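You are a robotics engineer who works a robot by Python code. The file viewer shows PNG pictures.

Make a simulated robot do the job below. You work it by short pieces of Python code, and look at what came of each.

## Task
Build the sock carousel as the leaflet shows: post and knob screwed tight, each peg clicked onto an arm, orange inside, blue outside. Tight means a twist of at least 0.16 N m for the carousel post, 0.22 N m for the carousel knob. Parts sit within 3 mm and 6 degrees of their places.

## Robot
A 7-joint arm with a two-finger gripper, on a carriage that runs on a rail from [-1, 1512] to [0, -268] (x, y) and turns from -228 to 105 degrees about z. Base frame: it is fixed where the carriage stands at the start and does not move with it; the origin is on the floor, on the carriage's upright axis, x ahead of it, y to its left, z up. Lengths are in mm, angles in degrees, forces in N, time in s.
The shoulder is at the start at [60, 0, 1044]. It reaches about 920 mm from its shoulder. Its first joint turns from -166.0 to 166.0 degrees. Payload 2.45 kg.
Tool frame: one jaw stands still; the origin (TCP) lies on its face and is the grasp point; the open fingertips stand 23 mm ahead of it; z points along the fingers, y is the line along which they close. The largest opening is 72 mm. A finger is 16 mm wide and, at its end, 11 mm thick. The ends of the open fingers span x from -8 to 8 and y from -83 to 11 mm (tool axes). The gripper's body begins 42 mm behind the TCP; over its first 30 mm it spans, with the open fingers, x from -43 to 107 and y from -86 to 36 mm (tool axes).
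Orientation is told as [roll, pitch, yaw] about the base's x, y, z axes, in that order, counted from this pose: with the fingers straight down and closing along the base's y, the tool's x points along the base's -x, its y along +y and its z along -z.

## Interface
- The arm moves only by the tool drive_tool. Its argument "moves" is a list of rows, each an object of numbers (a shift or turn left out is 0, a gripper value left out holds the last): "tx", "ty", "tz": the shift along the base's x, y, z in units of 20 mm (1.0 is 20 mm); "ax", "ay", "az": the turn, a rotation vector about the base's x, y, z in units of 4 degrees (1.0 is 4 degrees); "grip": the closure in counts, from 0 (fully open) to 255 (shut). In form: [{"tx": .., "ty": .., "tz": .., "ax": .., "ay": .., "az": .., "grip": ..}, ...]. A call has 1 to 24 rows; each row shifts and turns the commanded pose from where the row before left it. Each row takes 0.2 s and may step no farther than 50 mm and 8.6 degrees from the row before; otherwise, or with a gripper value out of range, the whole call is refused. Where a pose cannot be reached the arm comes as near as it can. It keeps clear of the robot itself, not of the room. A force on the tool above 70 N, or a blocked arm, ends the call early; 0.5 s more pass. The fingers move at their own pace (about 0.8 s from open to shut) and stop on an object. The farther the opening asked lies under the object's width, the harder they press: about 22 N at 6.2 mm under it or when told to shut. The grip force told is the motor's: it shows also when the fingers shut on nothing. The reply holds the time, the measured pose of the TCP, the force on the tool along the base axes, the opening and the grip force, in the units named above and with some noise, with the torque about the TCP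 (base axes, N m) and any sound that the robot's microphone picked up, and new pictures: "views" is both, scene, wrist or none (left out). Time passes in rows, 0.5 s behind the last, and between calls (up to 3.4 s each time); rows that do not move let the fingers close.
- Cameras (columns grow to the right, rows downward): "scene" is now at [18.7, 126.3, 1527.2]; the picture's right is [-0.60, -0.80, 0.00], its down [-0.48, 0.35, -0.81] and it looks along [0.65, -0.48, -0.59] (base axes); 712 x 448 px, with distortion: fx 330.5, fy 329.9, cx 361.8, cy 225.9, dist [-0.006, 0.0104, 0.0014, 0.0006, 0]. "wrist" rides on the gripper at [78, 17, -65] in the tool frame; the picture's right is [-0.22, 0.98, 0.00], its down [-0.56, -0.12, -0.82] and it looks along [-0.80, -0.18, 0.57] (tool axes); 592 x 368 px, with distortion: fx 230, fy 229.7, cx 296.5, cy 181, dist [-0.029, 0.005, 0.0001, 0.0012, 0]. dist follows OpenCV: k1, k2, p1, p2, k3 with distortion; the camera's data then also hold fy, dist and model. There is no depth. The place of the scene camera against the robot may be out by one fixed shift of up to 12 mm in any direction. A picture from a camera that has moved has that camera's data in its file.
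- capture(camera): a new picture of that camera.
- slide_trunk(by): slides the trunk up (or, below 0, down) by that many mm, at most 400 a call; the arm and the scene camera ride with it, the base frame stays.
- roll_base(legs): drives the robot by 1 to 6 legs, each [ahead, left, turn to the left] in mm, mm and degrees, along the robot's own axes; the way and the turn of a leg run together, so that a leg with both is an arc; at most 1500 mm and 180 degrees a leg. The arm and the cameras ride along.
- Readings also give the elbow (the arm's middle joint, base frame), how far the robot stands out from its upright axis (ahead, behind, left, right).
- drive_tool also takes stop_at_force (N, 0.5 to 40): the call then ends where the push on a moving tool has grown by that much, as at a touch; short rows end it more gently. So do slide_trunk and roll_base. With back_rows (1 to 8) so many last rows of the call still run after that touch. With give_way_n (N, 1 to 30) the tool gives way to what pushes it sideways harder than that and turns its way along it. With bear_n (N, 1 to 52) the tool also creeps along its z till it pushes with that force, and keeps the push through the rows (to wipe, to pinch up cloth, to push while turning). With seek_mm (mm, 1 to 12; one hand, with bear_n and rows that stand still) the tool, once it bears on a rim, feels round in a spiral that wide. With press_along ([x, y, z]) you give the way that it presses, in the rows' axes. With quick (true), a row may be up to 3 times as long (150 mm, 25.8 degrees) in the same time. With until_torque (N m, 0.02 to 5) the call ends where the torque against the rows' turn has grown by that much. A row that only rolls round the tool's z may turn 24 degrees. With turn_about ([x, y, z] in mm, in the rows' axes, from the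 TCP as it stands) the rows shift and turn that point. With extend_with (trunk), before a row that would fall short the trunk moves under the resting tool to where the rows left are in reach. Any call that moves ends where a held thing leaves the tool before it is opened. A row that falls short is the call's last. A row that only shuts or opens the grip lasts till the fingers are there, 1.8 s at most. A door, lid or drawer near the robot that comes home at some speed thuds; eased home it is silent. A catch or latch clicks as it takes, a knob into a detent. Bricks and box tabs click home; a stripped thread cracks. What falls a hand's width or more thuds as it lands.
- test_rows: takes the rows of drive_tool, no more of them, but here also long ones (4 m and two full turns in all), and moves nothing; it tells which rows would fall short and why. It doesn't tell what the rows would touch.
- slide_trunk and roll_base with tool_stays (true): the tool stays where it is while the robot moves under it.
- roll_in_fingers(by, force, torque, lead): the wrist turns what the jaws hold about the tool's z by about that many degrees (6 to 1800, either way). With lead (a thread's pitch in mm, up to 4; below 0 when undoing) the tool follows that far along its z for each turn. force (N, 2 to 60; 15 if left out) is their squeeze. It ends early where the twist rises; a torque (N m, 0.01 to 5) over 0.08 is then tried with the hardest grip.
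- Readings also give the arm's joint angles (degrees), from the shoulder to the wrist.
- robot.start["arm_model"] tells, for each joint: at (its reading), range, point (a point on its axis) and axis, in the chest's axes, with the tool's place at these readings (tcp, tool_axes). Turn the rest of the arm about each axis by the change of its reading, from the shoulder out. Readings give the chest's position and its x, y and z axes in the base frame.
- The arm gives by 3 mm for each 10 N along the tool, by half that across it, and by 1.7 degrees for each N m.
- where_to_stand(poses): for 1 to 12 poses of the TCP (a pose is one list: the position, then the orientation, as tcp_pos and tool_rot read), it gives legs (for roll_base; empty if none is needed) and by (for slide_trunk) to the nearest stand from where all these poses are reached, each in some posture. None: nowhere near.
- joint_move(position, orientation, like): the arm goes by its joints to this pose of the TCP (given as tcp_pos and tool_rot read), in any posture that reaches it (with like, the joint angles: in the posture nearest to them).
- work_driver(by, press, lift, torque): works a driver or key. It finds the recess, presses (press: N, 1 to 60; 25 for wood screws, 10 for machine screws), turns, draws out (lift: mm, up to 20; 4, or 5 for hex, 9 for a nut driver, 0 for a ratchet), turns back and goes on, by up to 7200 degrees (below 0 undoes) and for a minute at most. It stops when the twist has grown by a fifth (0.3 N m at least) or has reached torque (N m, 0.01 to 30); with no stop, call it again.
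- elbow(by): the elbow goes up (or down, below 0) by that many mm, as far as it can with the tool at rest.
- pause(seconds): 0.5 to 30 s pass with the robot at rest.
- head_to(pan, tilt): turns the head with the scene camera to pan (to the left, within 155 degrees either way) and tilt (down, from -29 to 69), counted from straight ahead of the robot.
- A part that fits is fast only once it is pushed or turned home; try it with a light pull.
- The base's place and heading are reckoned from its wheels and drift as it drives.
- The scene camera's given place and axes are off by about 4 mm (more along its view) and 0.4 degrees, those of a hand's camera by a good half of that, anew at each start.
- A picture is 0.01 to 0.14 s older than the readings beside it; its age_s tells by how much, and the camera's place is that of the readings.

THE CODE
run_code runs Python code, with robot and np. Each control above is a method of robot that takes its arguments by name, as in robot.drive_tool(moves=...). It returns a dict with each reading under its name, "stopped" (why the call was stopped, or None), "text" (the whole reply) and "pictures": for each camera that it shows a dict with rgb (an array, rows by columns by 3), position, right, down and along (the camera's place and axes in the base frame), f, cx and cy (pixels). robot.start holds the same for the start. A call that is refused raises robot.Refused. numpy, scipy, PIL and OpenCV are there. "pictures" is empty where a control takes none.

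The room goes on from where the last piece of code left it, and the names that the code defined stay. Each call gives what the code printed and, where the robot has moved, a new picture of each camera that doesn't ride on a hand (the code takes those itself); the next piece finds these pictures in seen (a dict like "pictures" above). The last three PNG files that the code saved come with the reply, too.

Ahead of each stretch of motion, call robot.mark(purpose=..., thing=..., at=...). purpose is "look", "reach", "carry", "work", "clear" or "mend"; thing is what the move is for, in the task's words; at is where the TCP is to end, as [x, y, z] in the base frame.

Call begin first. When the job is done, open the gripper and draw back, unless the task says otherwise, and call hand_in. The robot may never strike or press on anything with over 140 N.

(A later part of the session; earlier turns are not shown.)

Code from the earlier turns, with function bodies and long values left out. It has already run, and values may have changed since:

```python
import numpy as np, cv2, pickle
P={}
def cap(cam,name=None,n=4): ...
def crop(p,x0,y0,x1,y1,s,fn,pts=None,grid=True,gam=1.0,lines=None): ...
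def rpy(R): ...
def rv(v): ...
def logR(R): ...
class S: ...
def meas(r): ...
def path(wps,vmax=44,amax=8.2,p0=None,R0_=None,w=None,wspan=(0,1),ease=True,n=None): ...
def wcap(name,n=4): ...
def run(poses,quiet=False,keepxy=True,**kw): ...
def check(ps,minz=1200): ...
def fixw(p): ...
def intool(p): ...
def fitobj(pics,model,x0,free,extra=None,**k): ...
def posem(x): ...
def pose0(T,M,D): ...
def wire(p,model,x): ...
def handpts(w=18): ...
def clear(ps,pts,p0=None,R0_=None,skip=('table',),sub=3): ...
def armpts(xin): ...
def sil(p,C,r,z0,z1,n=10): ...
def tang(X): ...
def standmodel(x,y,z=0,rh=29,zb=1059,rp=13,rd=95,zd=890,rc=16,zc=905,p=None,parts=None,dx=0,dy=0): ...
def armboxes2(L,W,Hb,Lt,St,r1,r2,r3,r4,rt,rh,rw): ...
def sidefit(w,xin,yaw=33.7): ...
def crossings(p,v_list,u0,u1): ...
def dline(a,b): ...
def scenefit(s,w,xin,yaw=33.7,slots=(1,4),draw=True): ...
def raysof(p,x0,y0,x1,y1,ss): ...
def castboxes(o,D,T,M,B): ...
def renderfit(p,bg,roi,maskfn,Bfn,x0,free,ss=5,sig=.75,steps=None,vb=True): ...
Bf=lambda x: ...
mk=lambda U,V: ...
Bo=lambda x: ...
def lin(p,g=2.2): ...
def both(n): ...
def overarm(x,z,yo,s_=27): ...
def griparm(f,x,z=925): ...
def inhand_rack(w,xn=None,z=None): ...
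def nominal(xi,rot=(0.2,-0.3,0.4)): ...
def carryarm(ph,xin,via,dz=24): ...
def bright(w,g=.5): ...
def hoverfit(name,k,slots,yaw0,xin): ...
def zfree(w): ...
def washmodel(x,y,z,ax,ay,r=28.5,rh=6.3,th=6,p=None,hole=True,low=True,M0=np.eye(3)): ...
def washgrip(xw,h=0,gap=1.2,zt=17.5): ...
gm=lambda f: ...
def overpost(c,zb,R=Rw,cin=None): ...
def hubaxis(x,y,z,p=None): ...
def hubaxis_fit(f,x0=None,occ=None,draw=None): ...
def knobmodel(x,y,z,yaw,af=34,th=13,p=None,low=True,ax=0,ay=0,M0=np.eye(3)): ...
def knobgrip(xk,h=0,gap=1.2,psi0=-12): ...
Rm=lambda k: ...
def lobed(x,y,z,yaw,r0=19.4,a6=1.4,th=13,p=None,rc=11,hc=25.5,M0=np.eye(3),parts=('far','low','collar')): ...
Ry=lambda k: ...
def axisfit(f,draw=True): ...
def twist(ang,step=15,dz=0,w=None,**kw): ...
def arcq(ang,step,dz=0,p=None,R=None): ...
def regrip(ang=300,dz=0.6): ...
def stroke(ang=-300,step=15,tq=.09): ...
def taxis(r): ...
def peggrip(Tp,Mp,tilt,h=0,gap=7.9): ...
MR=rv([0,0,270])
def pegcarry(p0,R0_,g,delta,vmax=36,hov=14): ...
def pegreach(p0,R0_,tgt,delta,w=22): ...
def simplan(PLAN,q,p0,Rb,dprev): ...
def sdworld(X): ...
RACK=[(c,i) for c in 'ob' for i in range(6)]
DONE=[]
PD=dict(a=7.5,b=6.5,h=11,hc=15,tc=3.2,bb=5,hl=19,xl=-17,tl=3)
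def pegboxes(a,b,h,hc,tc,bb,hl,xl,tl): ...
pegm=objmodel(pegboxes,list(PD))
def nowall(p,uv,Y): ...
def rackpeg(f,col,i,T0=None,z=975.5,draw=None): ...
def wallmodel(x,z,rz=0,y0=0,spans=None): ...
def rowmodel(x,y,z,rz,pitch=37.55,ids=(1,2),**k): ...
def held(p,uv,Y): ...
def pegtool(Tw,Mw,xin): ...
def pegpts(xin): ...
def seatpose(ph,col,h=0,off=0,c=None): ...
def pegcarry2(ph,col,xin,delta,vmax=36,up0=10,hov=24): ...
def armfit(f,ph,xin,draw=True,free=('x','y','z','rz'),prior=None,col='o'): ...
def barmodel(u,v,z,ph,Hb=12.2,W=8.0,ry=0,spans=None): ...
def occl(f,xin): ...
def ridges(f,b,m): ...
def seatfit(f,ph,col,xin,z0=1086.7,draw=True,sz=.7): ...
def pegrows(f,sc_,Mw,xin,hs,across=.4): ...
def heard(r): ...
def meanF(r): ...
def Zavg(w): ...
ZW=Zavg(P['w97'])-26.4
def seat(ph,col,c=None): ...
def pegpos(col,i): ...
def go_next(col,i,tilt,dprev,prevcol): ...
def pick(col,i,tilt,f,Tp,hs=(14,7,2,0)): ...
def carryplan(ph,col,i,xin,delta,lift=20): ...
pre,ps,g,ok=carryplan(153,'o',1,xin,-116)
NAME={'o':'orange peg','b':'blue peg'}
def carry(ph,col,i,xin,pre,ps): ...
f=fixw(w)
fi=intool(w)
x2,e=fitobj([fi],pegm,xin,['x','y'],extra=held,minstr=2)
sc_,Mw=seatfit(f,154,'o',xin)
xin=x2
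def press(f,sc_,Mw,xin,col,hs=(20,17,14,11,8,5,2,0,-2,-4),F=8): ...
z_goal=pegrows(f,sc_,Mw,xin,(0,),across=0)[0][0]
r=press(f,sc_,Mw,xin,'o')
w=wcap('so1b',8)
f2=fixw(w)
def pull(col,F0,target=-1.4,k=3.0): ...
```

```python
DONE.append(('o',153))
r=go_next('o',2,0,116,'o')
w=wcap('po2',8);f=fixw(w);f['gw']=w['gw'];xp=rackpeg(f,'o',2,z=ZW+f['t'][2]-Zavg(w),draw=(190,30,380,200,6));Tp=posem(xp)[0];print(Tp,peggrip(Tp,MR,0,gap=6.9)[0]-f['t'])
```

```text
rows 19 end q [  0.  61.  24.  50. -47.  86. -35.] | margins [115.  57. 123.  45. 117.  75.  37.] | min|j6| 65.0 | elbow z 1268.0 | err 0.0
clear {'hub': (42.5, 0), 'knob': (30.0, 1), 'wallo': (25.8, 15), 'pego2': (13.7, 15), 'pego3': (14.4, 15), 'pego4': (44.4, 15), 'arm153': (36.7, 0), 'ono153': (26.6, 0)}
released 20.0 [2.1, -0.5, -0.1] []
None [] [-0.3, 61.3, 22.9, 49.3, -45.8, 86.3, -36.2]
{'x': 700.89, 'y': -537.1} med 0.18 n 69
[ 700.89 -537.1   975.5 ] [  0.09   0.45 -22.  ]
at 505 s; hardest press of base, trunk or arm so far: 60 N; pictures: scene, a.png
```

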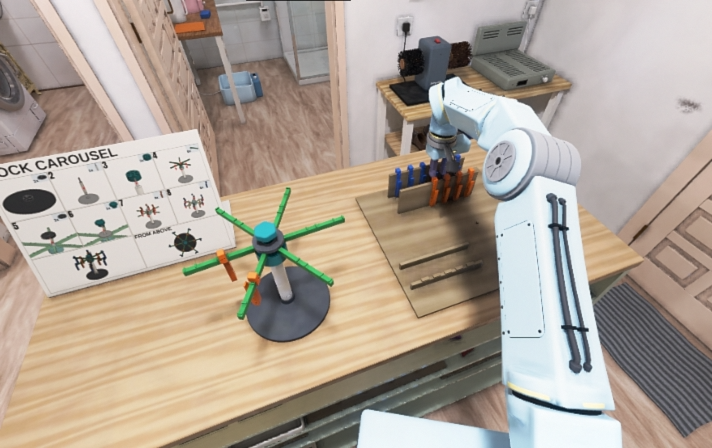

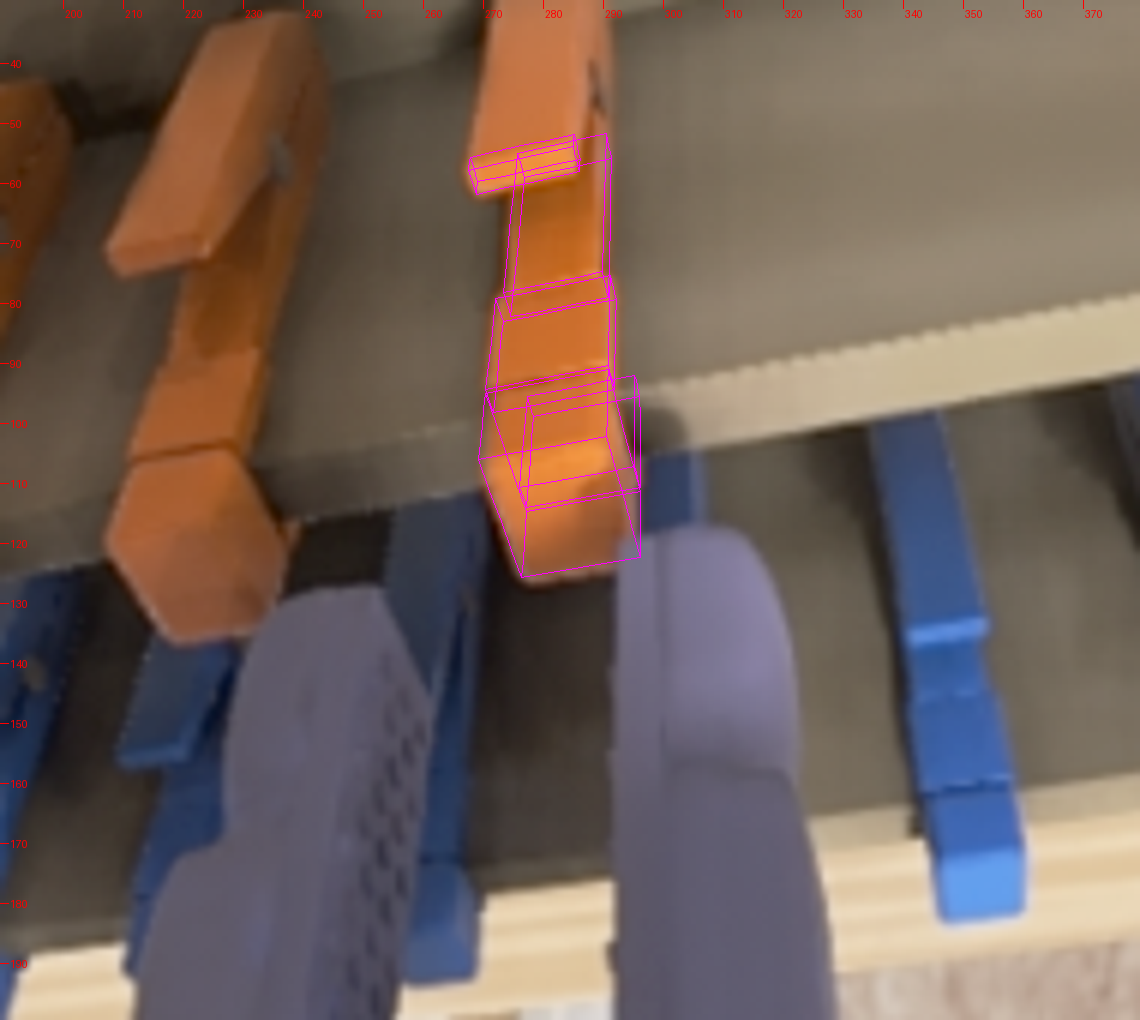

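```python
def inhand(name,Tp):
    w=wcap(name,8);f=fixw(w);fi=intool(w);fi['gw']=w['gw'];f['gw']=w['gw']
    xw=pose0(Tp,np.eye(3),PD);xw,e=fitobj([f],pegm,xw,['x','y'],extra=held,minstr=2)
    Tw=posem(xw)[0];Mt=f['R'].T;xin=pose0(Mt@(Tw-f['t']),Mt,PD);print('in hand',posem(xin)[0])
    crop(fi,190,60,380,230,5,'a.png',gam=.7,lines=wire(fi,pegm,xin));return xin
r=pick('o',2,0,f,Tp)
xin=inhand('po2g',Tp)
pre,ps,g,ok=carryplan(33,'o',2,xin,124);print(ok,g[0],rpy(g[1]))
```

```text
None [-0.2, 0.4, -0.1] []
closed 11.0 [0.5, -0.2, -0.2] [0.0, -0.01, 0.0] []
{'x': 699.15, 'y': -535.9} med 0.39 n 58
in hand [ 0.18 -5.15 26.01]
rows 25 end q [ -29.   45.   46.   71.  -59.   91. -105.] | margins [132.  56. 101.  48. 102.  53.  53.] | min|j6| 83.0 | elbow z 1263.0 | err 0.0
clear {'hub': (39.4, 21), 'knob': (41.8, 21), 'wallo': (29.5, 0), 'pego3': (22.3, 0), 'arm33': (25.7, 21)}
clear {'wallo': (4.3, 0), 'pego3': (31.0, 0), 'arm33': (2.3, 20), 'arm333': (40.8, 16)}
True [ 600.83  -48.62 1148.28] [ -0.36   0.24 123.79]
at 507 s; hardest press of base, trunk or arm so far: 60 N; pictures: scene, a.png
```

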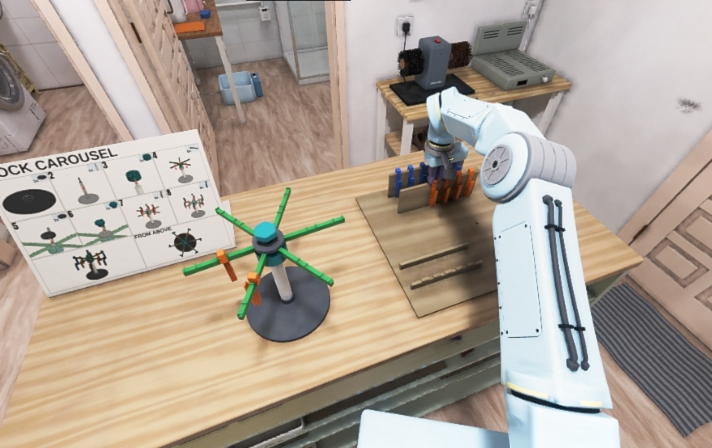

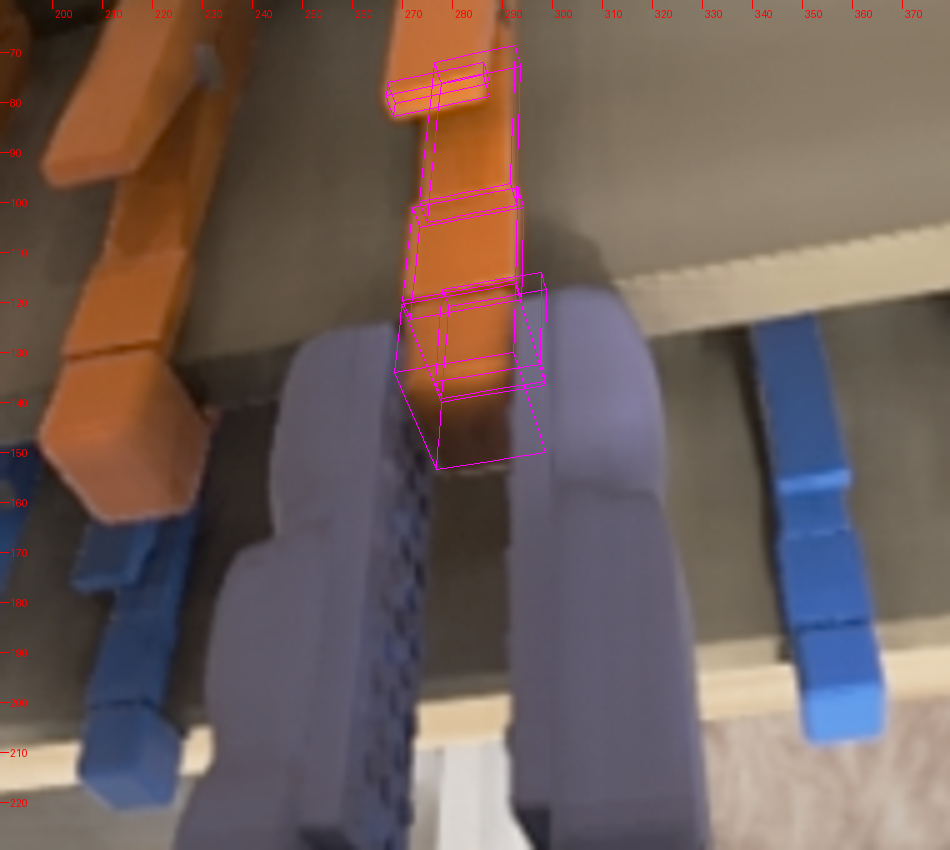

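```python
def atseat(name,ph,col,xin):
    w=wcap(name,8);f=fixw(w);f['gw']=w['gw'];fi=intool(w);fi['gw']=w['gw']
    Ti,Mi_=posem(xin);xw=pose0(f['t']+f['R']@Ti,f['R']@Mi_,PD);xw,e=fitobj([f],pegm,xw,['x','y'],extra=held,minstr=2,verbose=False)
    x2=pose0(f['R'].T@(posem(xw)[0]-f['t']),Mi_,PD);print('in hand',Ti,'->',posem(x2)[0])
    sc_,Mw=seatfit(f,ph+1,col,x2,z0=1086.7+f['t'][2]-Zavg(w));return f,sc_,Mw,x2
r=carry(33,'o',2,xin,pre,ps)
f,sc_,Mw,x2=atseat('so2',33,'o',xin)
```

```text
None 11.0 [-0.4, 0.1, 0.6] [] [-28.9, 45.2, 47.1, 71.0, -59.5, 91.5, -105.6]
in hand [ 0.18 -5.15 26.01] -> [ 1.39 -4.61 26.02]
{'u': 2.77, 'v': -1.84, 'z': 1087.35, 'ph': 34.28, 'Hb': 11.6} Hb fit 11.75 ridges [-0.27  0.01  0.25]
  peg in seat frame (across, inward, up) [-5.12  2.68 23.35] [ 0.  -0.1 -0.3]
at 513 s; hardest press of base, trunk or arm so far: 60 N; pictures: scene, a.png
```

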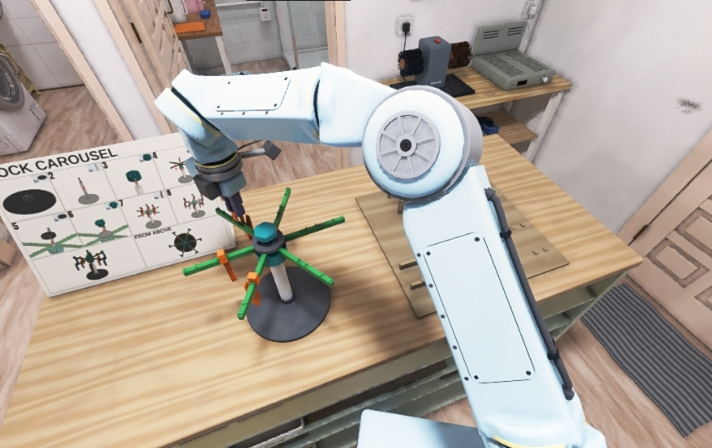

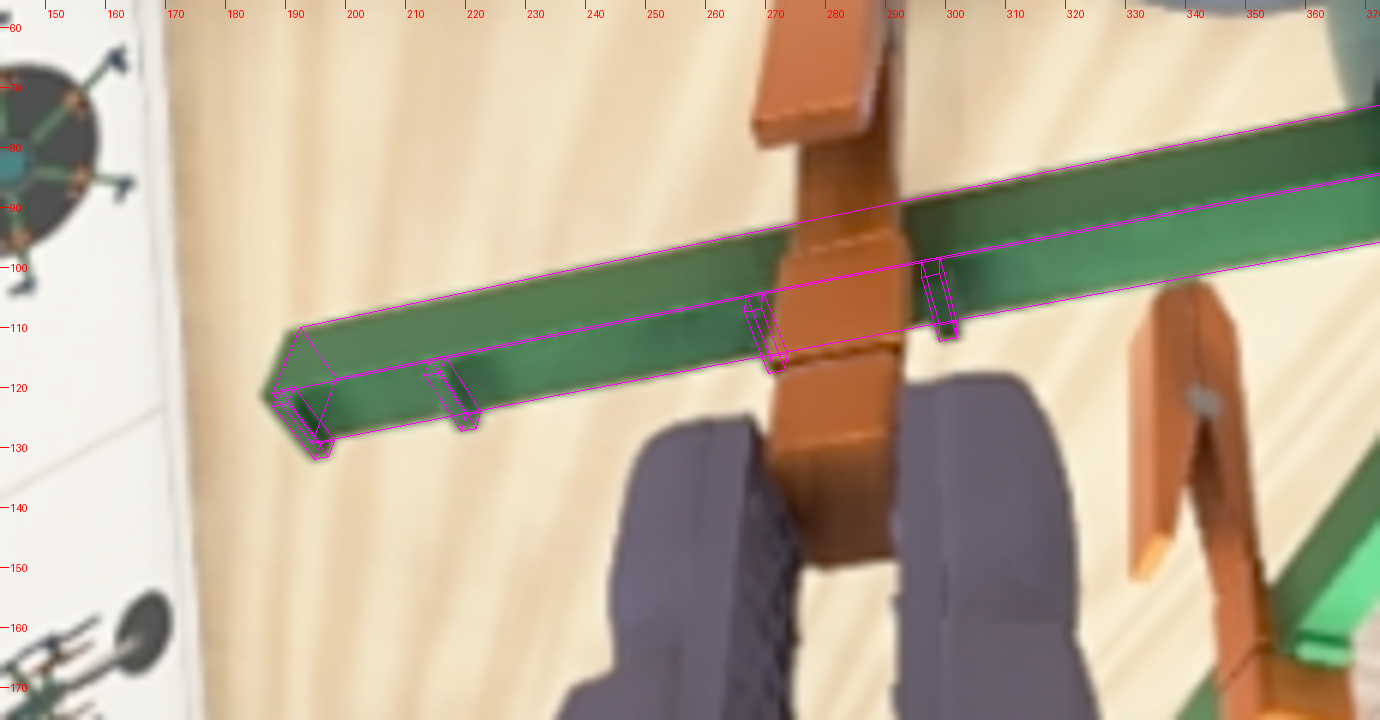

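```python
fi=intool(P['so2']);fi['gw']=P['so2']['gw']
for free in (['x','y','z'],['x','z','ry'],['x','y','z','ry'],['x','y','z','rx','ry','rz']):
    x3,e=fitobj([fi],pegm,xin,free,extra=held,minstr=2,rng=(4,2,1.2,1))
fa=intool(P['po2g']);fa['gw']=11
for free in (['x','y','z'],['x','y','z','ry']):
    x4,e=fitobj([fa],pegm,xin,free,extra=held,minstr=2,rng=(2,1.2,1))
from PIL import Image
ims=[Image.fromarray(P[k]['rgb'][0:170,240:330].astype(np.uint8)).resize((540,1020),Image.BICUBIC) for k in ('po2g','so2','so1')]
o=Image.new('RGB',(1620,1020));[o.paste(im,(540*i,0)) for i,im in enumerate(ims)];o.save('b.png')
```

```text
{'x': 0.31, 'y': -5.01, 'z': 27.47} med 0.15 n 58
{'x': -0.07, 'z': 27.99, 'ry': 0.41} med 0.14 n 59
{'x': 0.24, 'y': -5.02, 'z': 27.56, 'ry': 0.14} med 0.14 n 58
{'x': 0.49, 'y': -4.93, 'z': 27.23, 'rx': 1.51, 'ry': -0.09, 'rz': 3.97} med 0.2 n 63
{'x': 0.95, 'y': -4.89, 'z': 24.87} med 0.2 n 56
{'x': 0.87, 'y': -4.91, 'z': 24.97, 'ry': 0.11} med 0.2 n 56
at 513 s; hardest press of base, trunk or arm so far: 60 N; pictures: b.png
```

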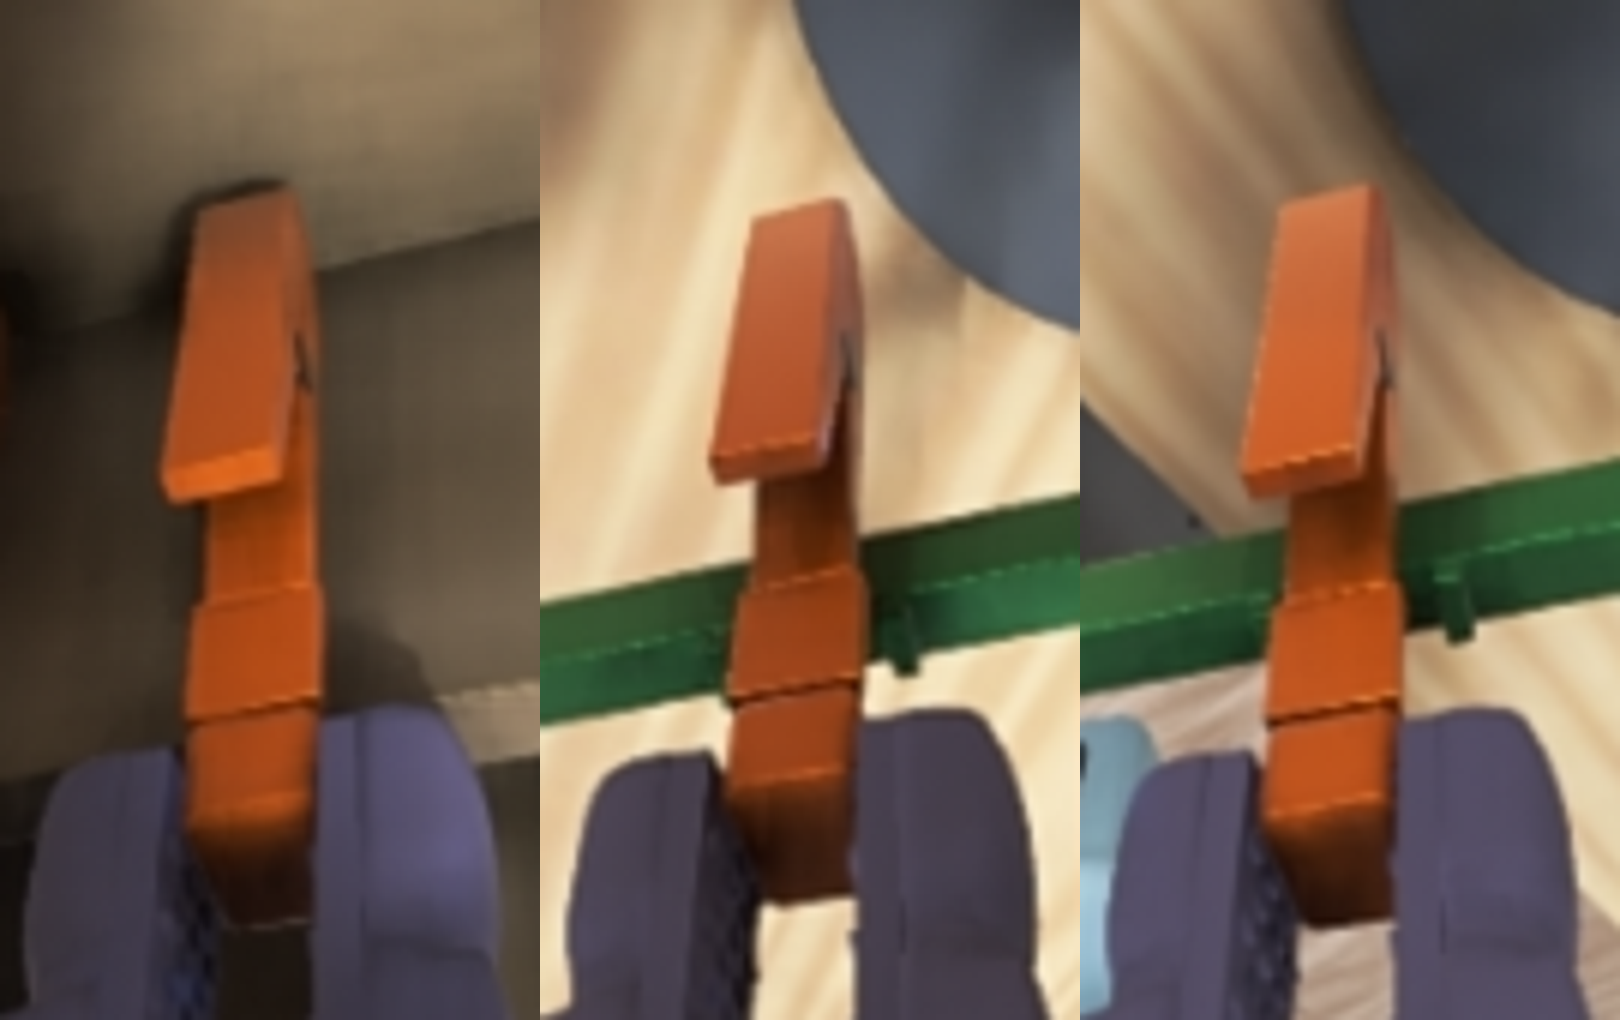

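```python
xin=pose0(np.array([-.46,-5.27,28.6]),posem(xin)[1],PD)
sc_,Mw=seatfit(f,34,'o',xin,z0=1086.7+f['t'][2]-Zavg(P['so2']))
z_goal=pegrows(f,sc_,Mw,xin,(0,),across=0)[0][0]
r=press(f,sc_,Mw,xin,'o',hs=(19.7,19,17,14,11,8,5,2,0,-2,-4));print(S.p-z_goal,meas(r)[0]-z_goal)
w=wcap('so2b',8);f2=fixw(w);f2['gw']=w['gw'];fi=intool(w);fi['gw']=w['gw'];x3,e=fitobj([fi],pegm,xin,['x','y','z'],extra=held,minstr=2,rng=(4,2,1.2,1));crop(f2,190,50,380,200,6,'a.png',gam=.7)
```

```text
{'u': 2.77, 'v': -1.84, 'z': 1087.35, 'ph': 34.28, 'Hb': 11.6} Hb fit 11.75 ridges [-0.27  0.01  0.25]
  peg in seat frame (across, inward, up) [-3.28  1.99 20.77] [ 0.  -0.1 -0.3]
stopped in row 11: the force on the tool changed by as much as was asked; the commanded pose now lies on the row's line, as far along as the tool got [-3.4, -0.3, 0.0] ['snap'] h 
[0.   0.   1.19] [ 0.9  -1.31  1.19]
{'x': 0.28, 'y': -4.72, 'z': 27.56} med 0.2 n 56
at 516 s; hardest press of base, trunk or arm so far: 60 N; pictures: scene, a.png
```

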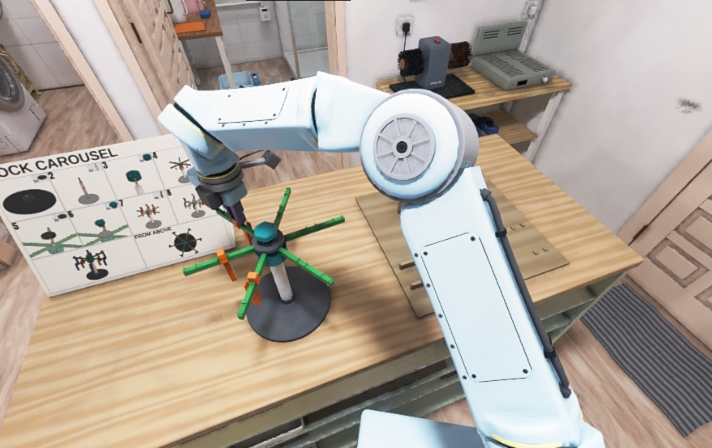

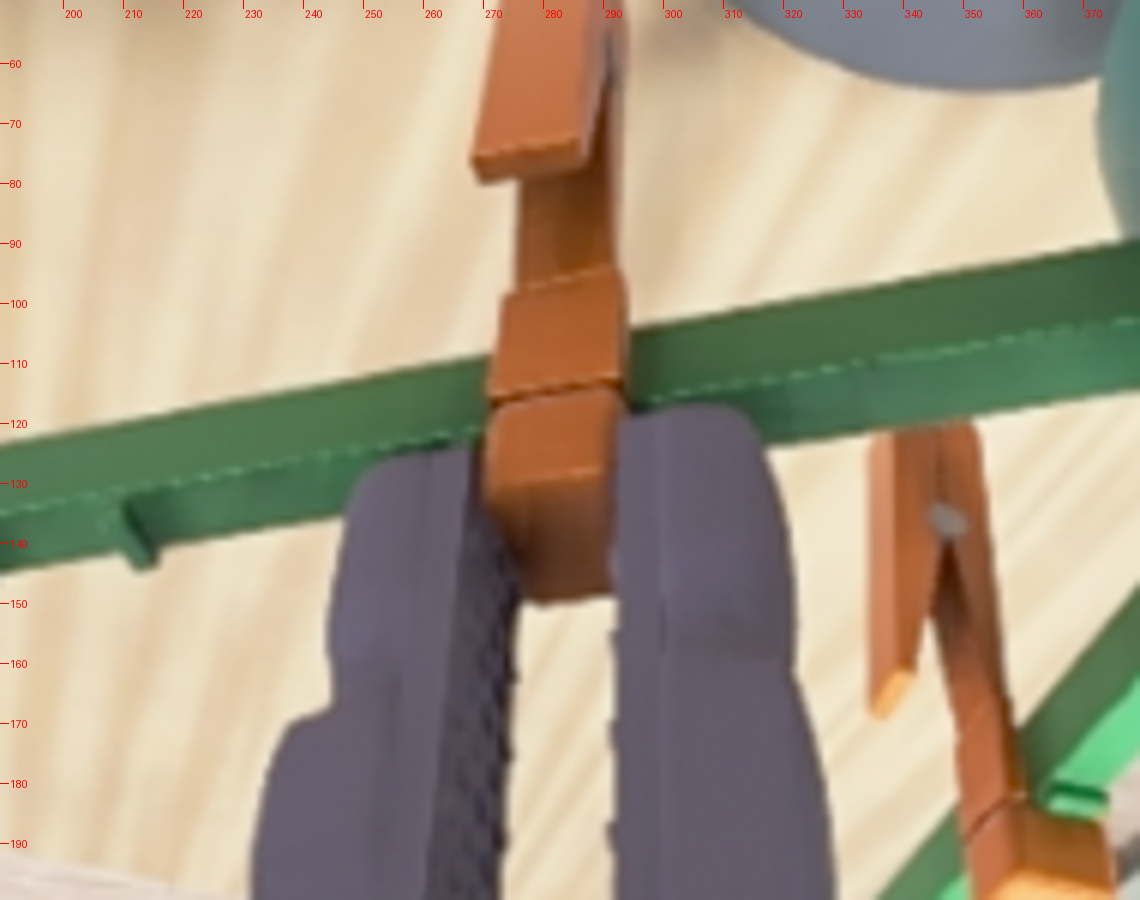

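```python
def pull(col,d0,dxy=(0,0),target=-1.5,k=2.6):
    robot.mark(purpose='work',thing=NAME[col],at=[float(v) for v in S.p+[0,0,d0]])
    tot=0
    for it in range(5):
        d=d0 if it==0 else min(1.0,max(.3,(F-target)/k));p=S.p+[dxy[0]*(it==0),dxy[1]*(it==0),d];tot+=d
        r=run([(p,S.R)]*4,quiet=True);F=meanF(r)[2];print('  up',round(tot,2),'F',meanF(r),heard(r))
        if heard(r): return False
        if F<-1.0: return True
    return False
print(pull('o',.7,(-.4,0)))
```

```text
up 0.7 F [-1.01  0.17  0.25] []
  up 1.37 F [-1.44 -0.27 -2.6 ] []
True
at 517 s; hardest press of base, trunk or arm so far: 60 N; pictures: scene
```

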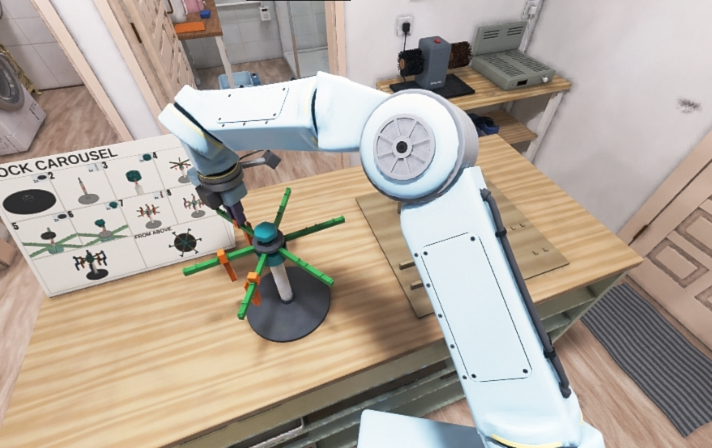

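```python
DONE.append(('o',33))
def nextpeg(col,i,tilt,dprev,prevcol):
    r=go_next(col,i,tilt,dprev,prevcol)
    if r is None: print('NOT RUN');return None,None
    w=wcap('p%s%d'%(col,i),8);f=fixw(w);f['gw']=w['gw'];xp=rackpeg(f,col,i,z=ZW+f['t'][2]-Zavg(w),draw=(190,20,380,200,5));Tp=posem(xp)[0];print(Tp,'to go',peggrip(Tp,MR,tilt,gap=6.9)[0]-f['t']);return f,Tp
f,Tp=nextpeg('o',3,4,-124,'o')
```

```text
rows 20 end q [  3.  61.  23.  49. -43.  81. -37.] | margins [134.  57. 100.  47. 105.  69.  66.] | min|j6| 81.0 | elbow z 1269.0 | err 0.0
clear {'knob': (41.4, 0), 'wallo': (25.7, 16), 'pego3': (13.4, 16), 'pego4': (14.1, 16), 'pego5': (44.3, 16), 'arm33': (40.1, 0), 'ono33': (29.9, 0)}
released 19.9 [-0.4, 0.4, 0.2] ['pop']
None [] [3.4, 61.0, 23.1, 50.4, -43.0, 80.2, -37.1]
{'x': 700.51, 'y': -574.74} med 0.25 n 64
[ 700.51 -574.74  975.07] to go [  2.78   1.31 -21.02]
at 522 s; hardest press of base, trunk or arm so far: 60 N; pictures: scene, a.png
```

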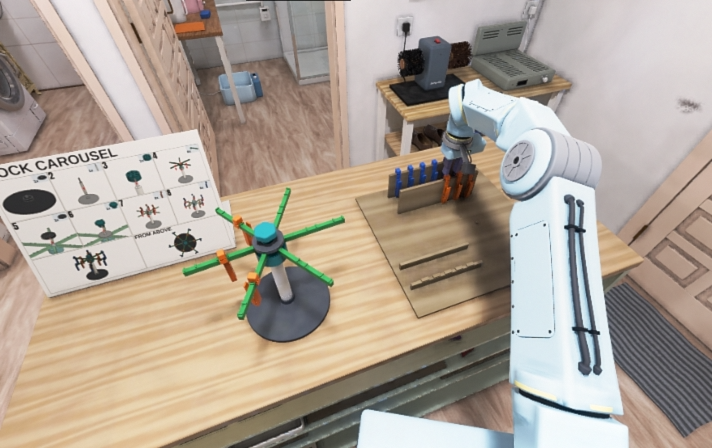

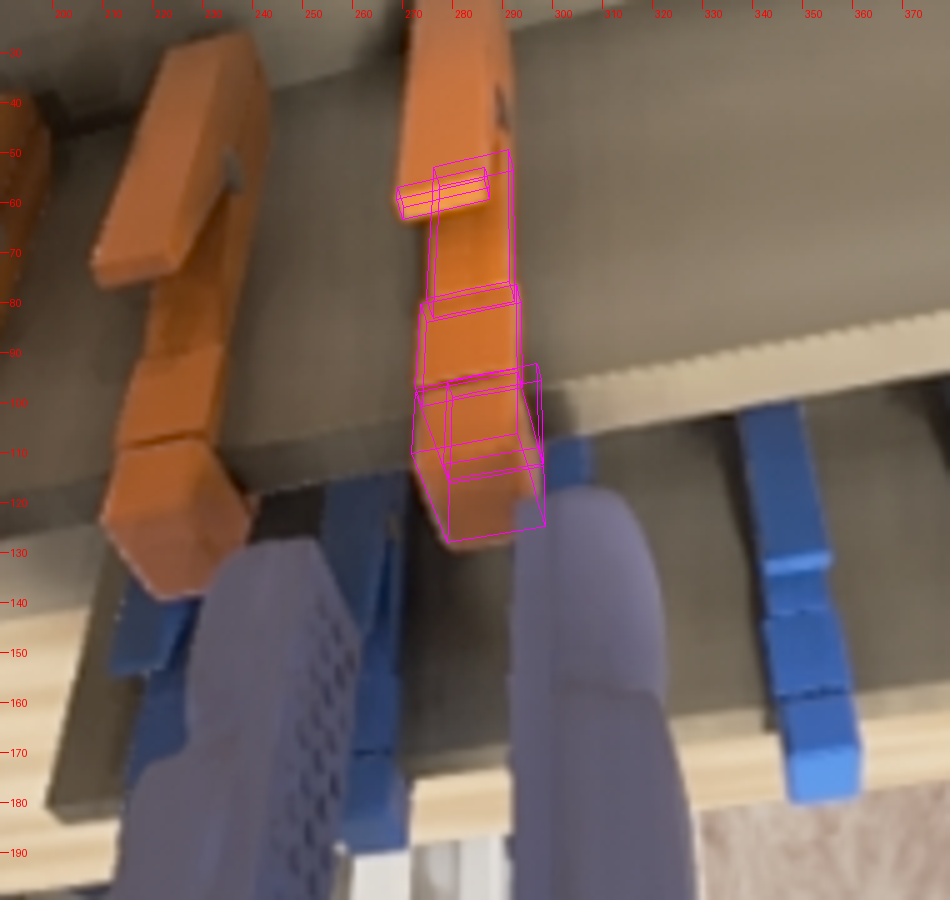

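```python
print([ (l['text'].split('\n')[0],heard(l),meanF(l)) for l in S.log[-6:]])
s=cap('scene','s33',8);crop(s,180,180,350,330,7,'a.png',gam=.8)
```

```text
[('clock: 512.7', [], array([-0.4,  0.1,  0.6])), ('clock: 515.5', ['snap'], array([-3.4, -0.3,  0. ])), ('clock: 516.4', [], array([-1.01,  0.17,  0.25])), ('clock: 517.3', [], array([-1.44, -0.27, -2.6 ])), ('clock: 518.0', ['pop'], array([-1.09, -0.22, -1.29])), ('clock: 522.2', [], array([-0.2, -0.2, -0.2]))]
at 522 s; hardest press of base, trunk or arm so far: 60 N; pictures: a.png
```

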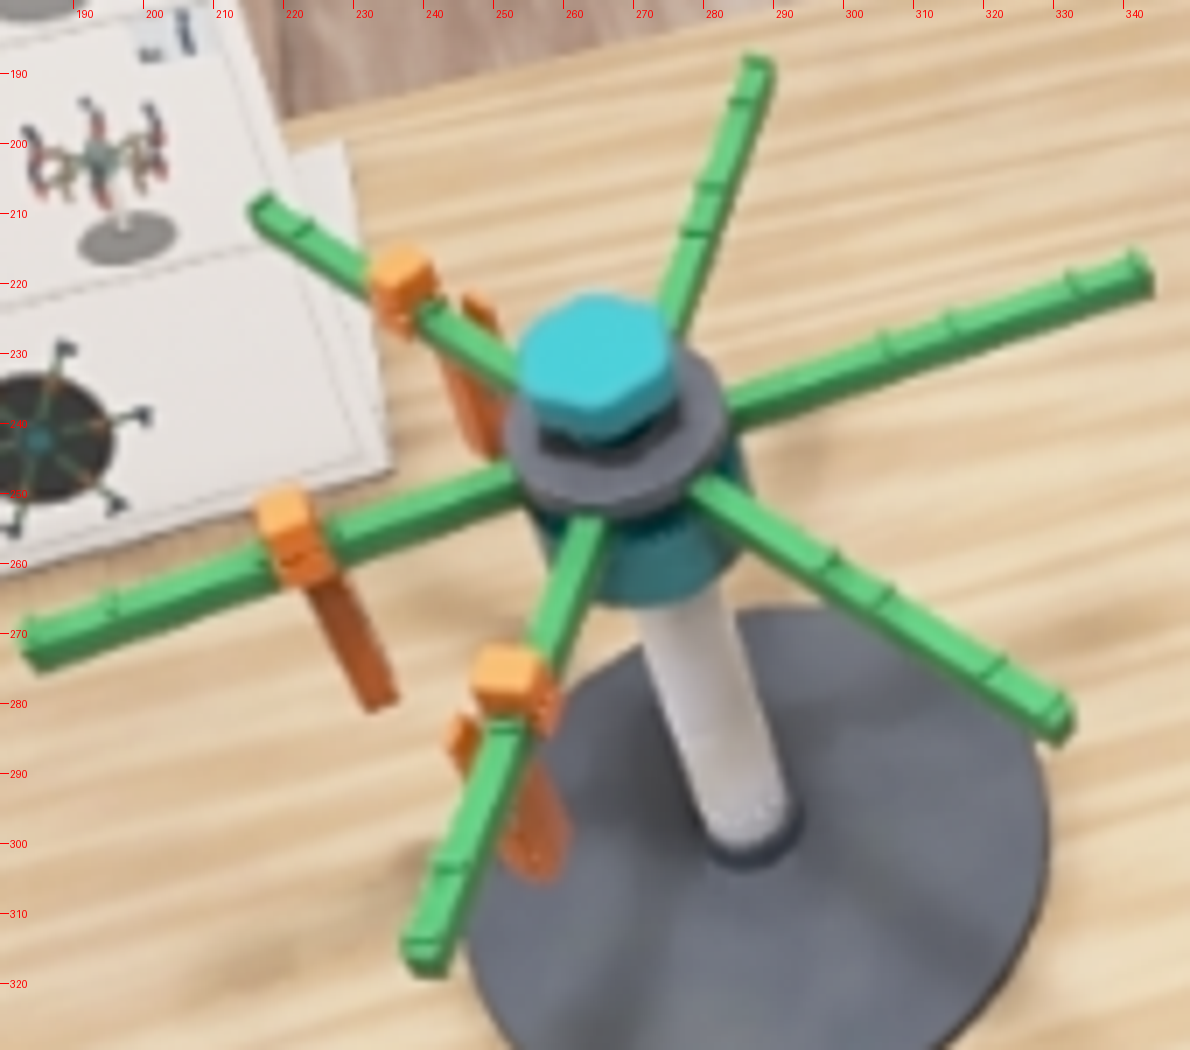

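```python
def slipfit(name,xin,draw=False):
    w=wcap(name,8);fi=intool(w);fi['gw']=w['gw']
    x3,e=fitobj([fi],pegm,xin,['x','y','z'],extra=held,minstr=2,rng=(4,2,1.2,1),verbose=False)
    if draw: crop(fi,190,20,380,200,5,'a.png',gam=.7,lines=wire(fi,pegm,x3))
    return posem(x3)[0]
def lift(col,i,ph,xin):
    robot.mark(purpose='carry',thing=NAME[col],at=[float(v) for v in pegtool(*seatpose(ph,col,0,0),xin)[0]])
    p0=S.p.copy();r=run([(p0+[0,0,h],S.R) for h in (5,10,15,20)],quiet=True,stop_at_force=6);print('lift',r['stopped'],r['force'],r['grip_width'],heard(r));return r
r=pick('o',3,4,f,Tp)
xin=inhand('po3g',Tp);ref=slipfit('po3g',xin);print('ref',ref)
r=lift('o',3,333,xin);print('slip',slipfit('po3l',xin,True)-ref)
```

```text
None [0.0, 0.0, 0.3] []
closed 11.3 [-0.5, -0.6, -0.1] [-0.04, 0.01, -0.02] []
{'x': 700.84, 'y': -572.57} med 0.14 n 61
in hand [ 2.05 -5.38 27.05]
ref [ 3.89 -4.38 24.46]
lift None [-0.3, 0.2, -0.2] 11.0 []
slip [-0.32 -0.18  0.42]
at 525 s; hardest press of base, trunk or arm so far: 60 N; pictures: scene, a.png
```

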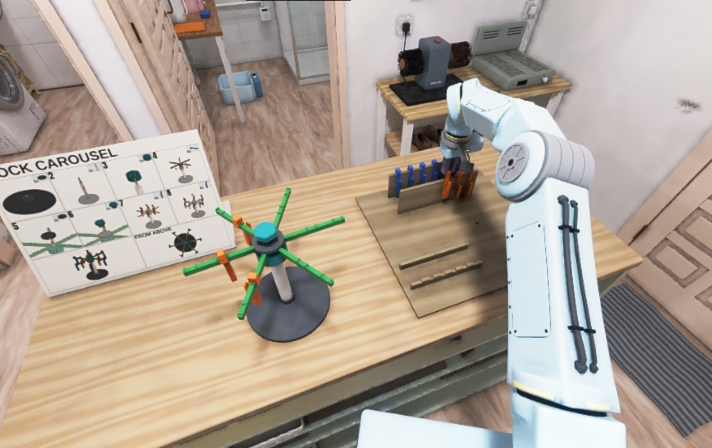

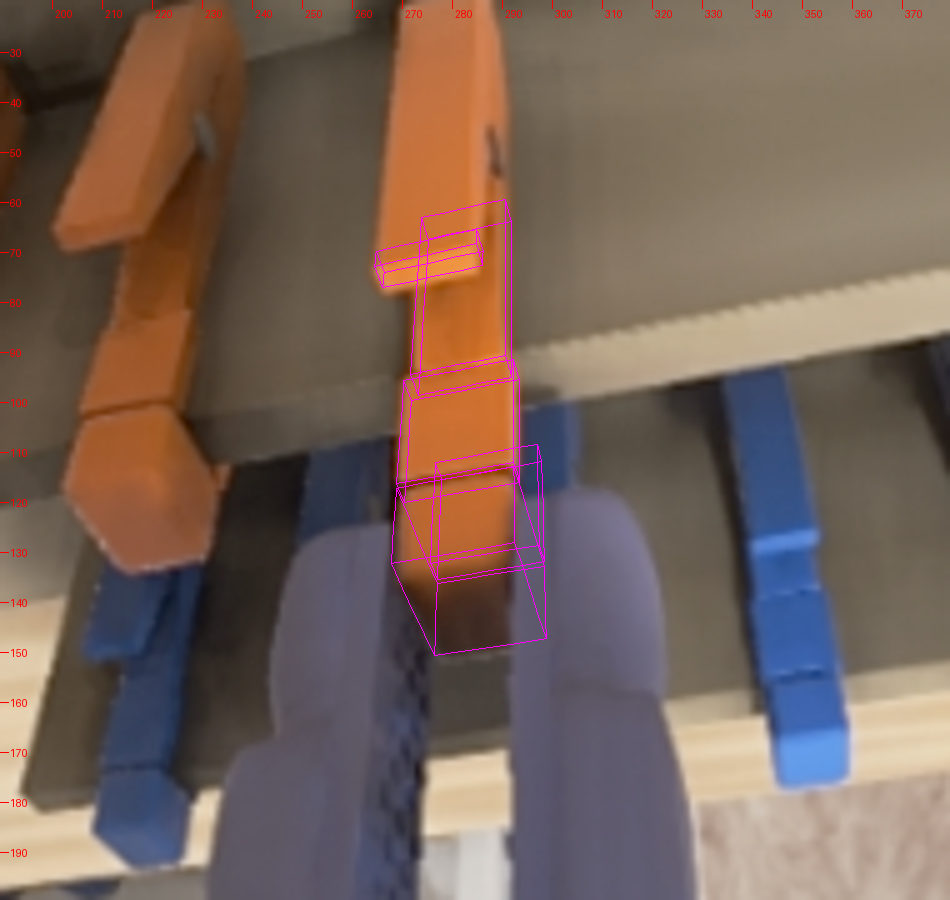

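```python
def carry2(ph,col,i,xin,delta,vmax=34):
    ps,g=pegcarry2(ph,col,xin,delta,vmax=vmax)
    if (col,i) in RACK: RACK.remove((col,i))
    ok=check(ps,1150);c1=clear(ps,handpts(11));c2=clear(ps[1:],pegpts(xin),*ps[0][:2])
    if not(ok and c1>2 and c2>1.5): print('NOT RUN');return None
    r=run(ps,quiet=True);print(r['stopped'],r['grip_width'],r['force'],heard(r),r['joint angles']);return r
xin=pose0(np.array([2.4,-5.25,26.6]),posem(xin)[1],PD)
r=carry2(333,'o',3,xin,64)
if r:
    f,sc_,Mw,x2=atseat('so3',333,'o',xin);print('slip',slipfit('so3',xin)-ref)
```

```text
rows 21 end q [-22.  38.  40.  80. -45.  79. -52.] | margins [142.  57. 107.  46. 116.  61. 108.] | min|j6| 79.0 | elbow z 1274.0 | err 0.0
clear {'hub': (39.8, 20), 'knob': (41.8, 20), 'wallo': (30.0, 0), 'pego4': (23.2, 0), 'arm333': (26.3, 20)}
clear {'wallo': (4.1, 0), 'pego4': (31.3, 0), 'arm333': (2.3, 19)}
None 11.0 [0.7, 0.6, 0.5] [] [-21.7, 38.1, 39.5, 80.2, -45.0, 79.1, -53.2]
in hand [ 2.4  -5.25 26.6 ] -> [ 1.33 -5.43 26.67]
{'u': 1.86, 'v': -0.17, 'z': 1088.12, 'ph': 334.29, 'Hb': 11.6} Hb fit 11.76 ridges [-0.23  0.07  0.16]
  peg in seat frame (across, inward, up) [-4.27  0.17 22.78] [-0.   0.1  0.2]
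slip [-0.65 -0.22 -0.17]
at 530 s; hardest press of base, trunk or arm so far: 60 N; pictures: scene, a.png
```

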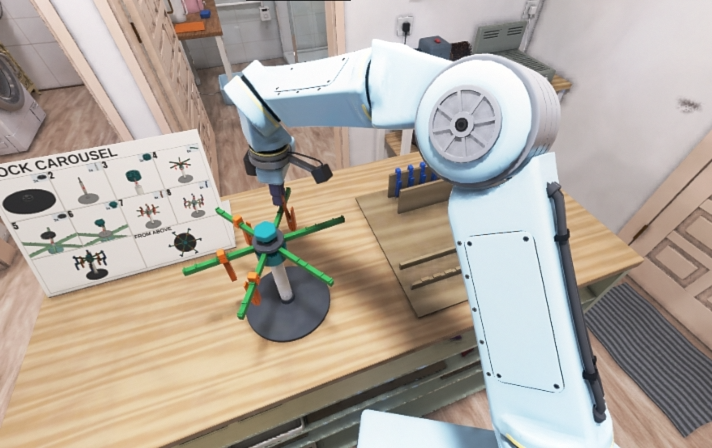

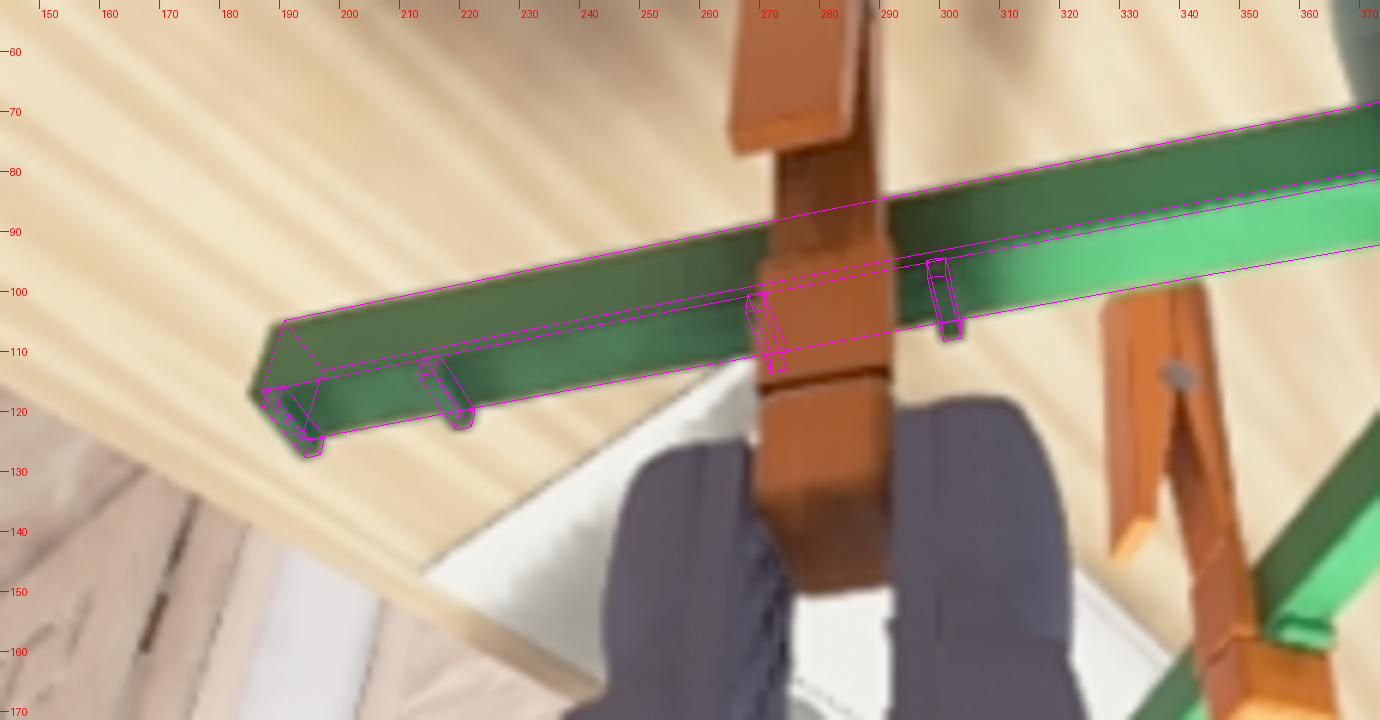

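```python
xin=x2
def pull(col,d0,dxy=(0,0),target=-1.1,k=3.8):
    robot.mark(purpose='work',thing=NAME[col],at=[float(v) for v in S.p+[0,0,d0]])
    tot=0
    for it in range(5):
        d=d0 if it==0 else min(1.0,max(.2,(F-target)/k));p=S.p+[dxy[0]*(it==0),dxy[1]*(it==0),d];tot+=d
        r=run([(p,S.R)]*3,quiet=True);F=(meanF(r)[2]+r['force'][2])/2;print('  up',round(tot,2),'F',meanF(r),r['force'],heard(r))
        if heard(r): return False
        if F<-.7: return True
    return False
z_goal=pegrows(f,sc_,Mw,xin,(0,),across=0)[0][0]
r=press(f,sc_,Mw,xin,'o',hs=(20.5,19.3,17,14,11,8,5,2,0,-2,-3.5));print(S.p-z_goal,meas(r)[0]-z_goal)
w=wcap('so3b',8);f2=fixw(w);crop(f2,190,50,380,200,6,'a.png',gam=.7)
```

```text
stopped in row 11: the force on the tool changed by as much as was asked; the commanded pose now lies on the row's line, as far along as the tool got [-0.7, 0.5, 1.4] ['snap'] h 
[ 0.    0.   -1.21] [ 0.44 -0.71 -1.21]
at 533 s; hardest press of base, trunk or arm so far: 60 N; pictures: scene, a.png
```

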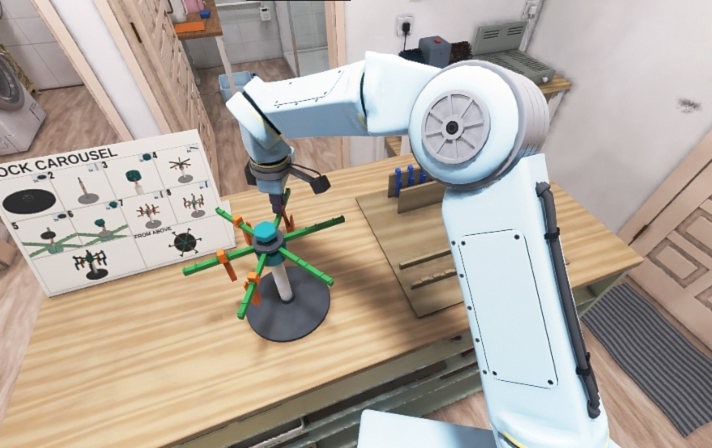

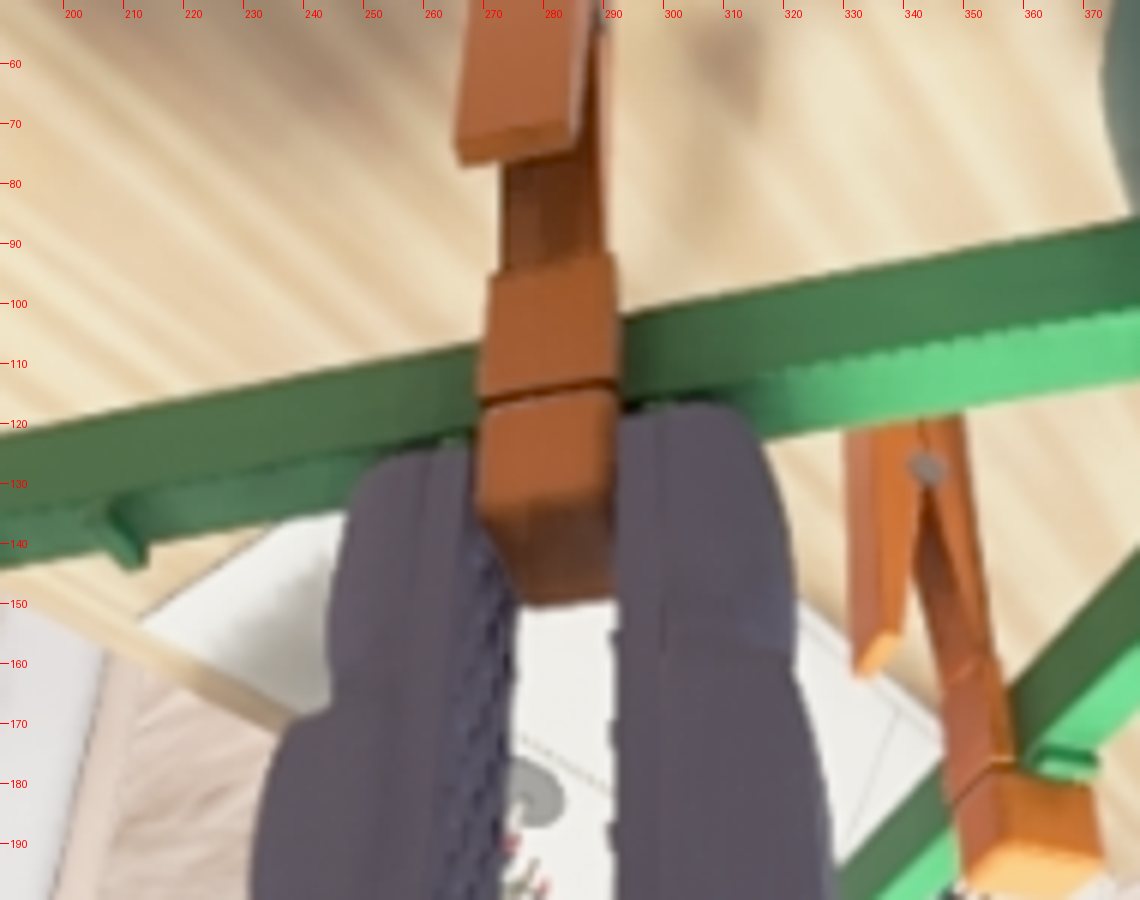

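```python
print(pull('o',.7))
DONE.append(('o',333))
hv=peggrip(*seat(33,'o'),0,h=22,gap=7.6);pe=S.p+[0,0,-.5];p1=pe+S.R[:,1]*2+[0,0,4]
Rm=rv(logR(hv[1]@S.R.T)*.5)@S.R
ps=[(pe,S.R),(pe,S.R,20),(p1,S.R)]+path([(p1+[0,0,20],S.R),((p1+hv[0])/2*[1,1,0]+[6,0,hv[0][2]+10],Rm),hv],p0=p1,R0_=S.R)
print(check(ps,1150),clear(ps[4:],handpts(20),*ps[3][:2]),hv[0])
```

```text
up 0.7 F [ 2.2  -0.46  1.24] [1.7, 0.1, 0.3] []
  up 1.19 F [ 0.42 -0.29 -0.06] [0.8, -0.1, 0.7] []
  up 1.57 F [ 0.56  0.18 -0.25] [-0.5, 0.7, -0.4] []
  up 1.77 F [0.31 0.33 0.03] [-0.2, -0.1, 0.0] []
  up 2.06 F [-0.55  0.22 -1.41] [-0.1, 0.1, -0.9] []
True
rows 12 end q [ -30.   45.   46.   72.  -58.   91. -105.] | margins [134.  73. 101.  66. 106.  73.  67.] | min|j6| 76.0 | elbow z 1374.0 | err 0.0
clear {'hub': (36.4, 7), 'knob': (35.9, 2), 'arm33': (24.0, 7), 'arm333': (28.7, 0), 'ono33': (13.7, 7), 'ono333': (18.5, 0)}
True 13.7 [ 597.15  -47.26 1146.5 ]
at 537 s; hardest press of base, trunk or arm so far: 60 N; pictures: scene
```

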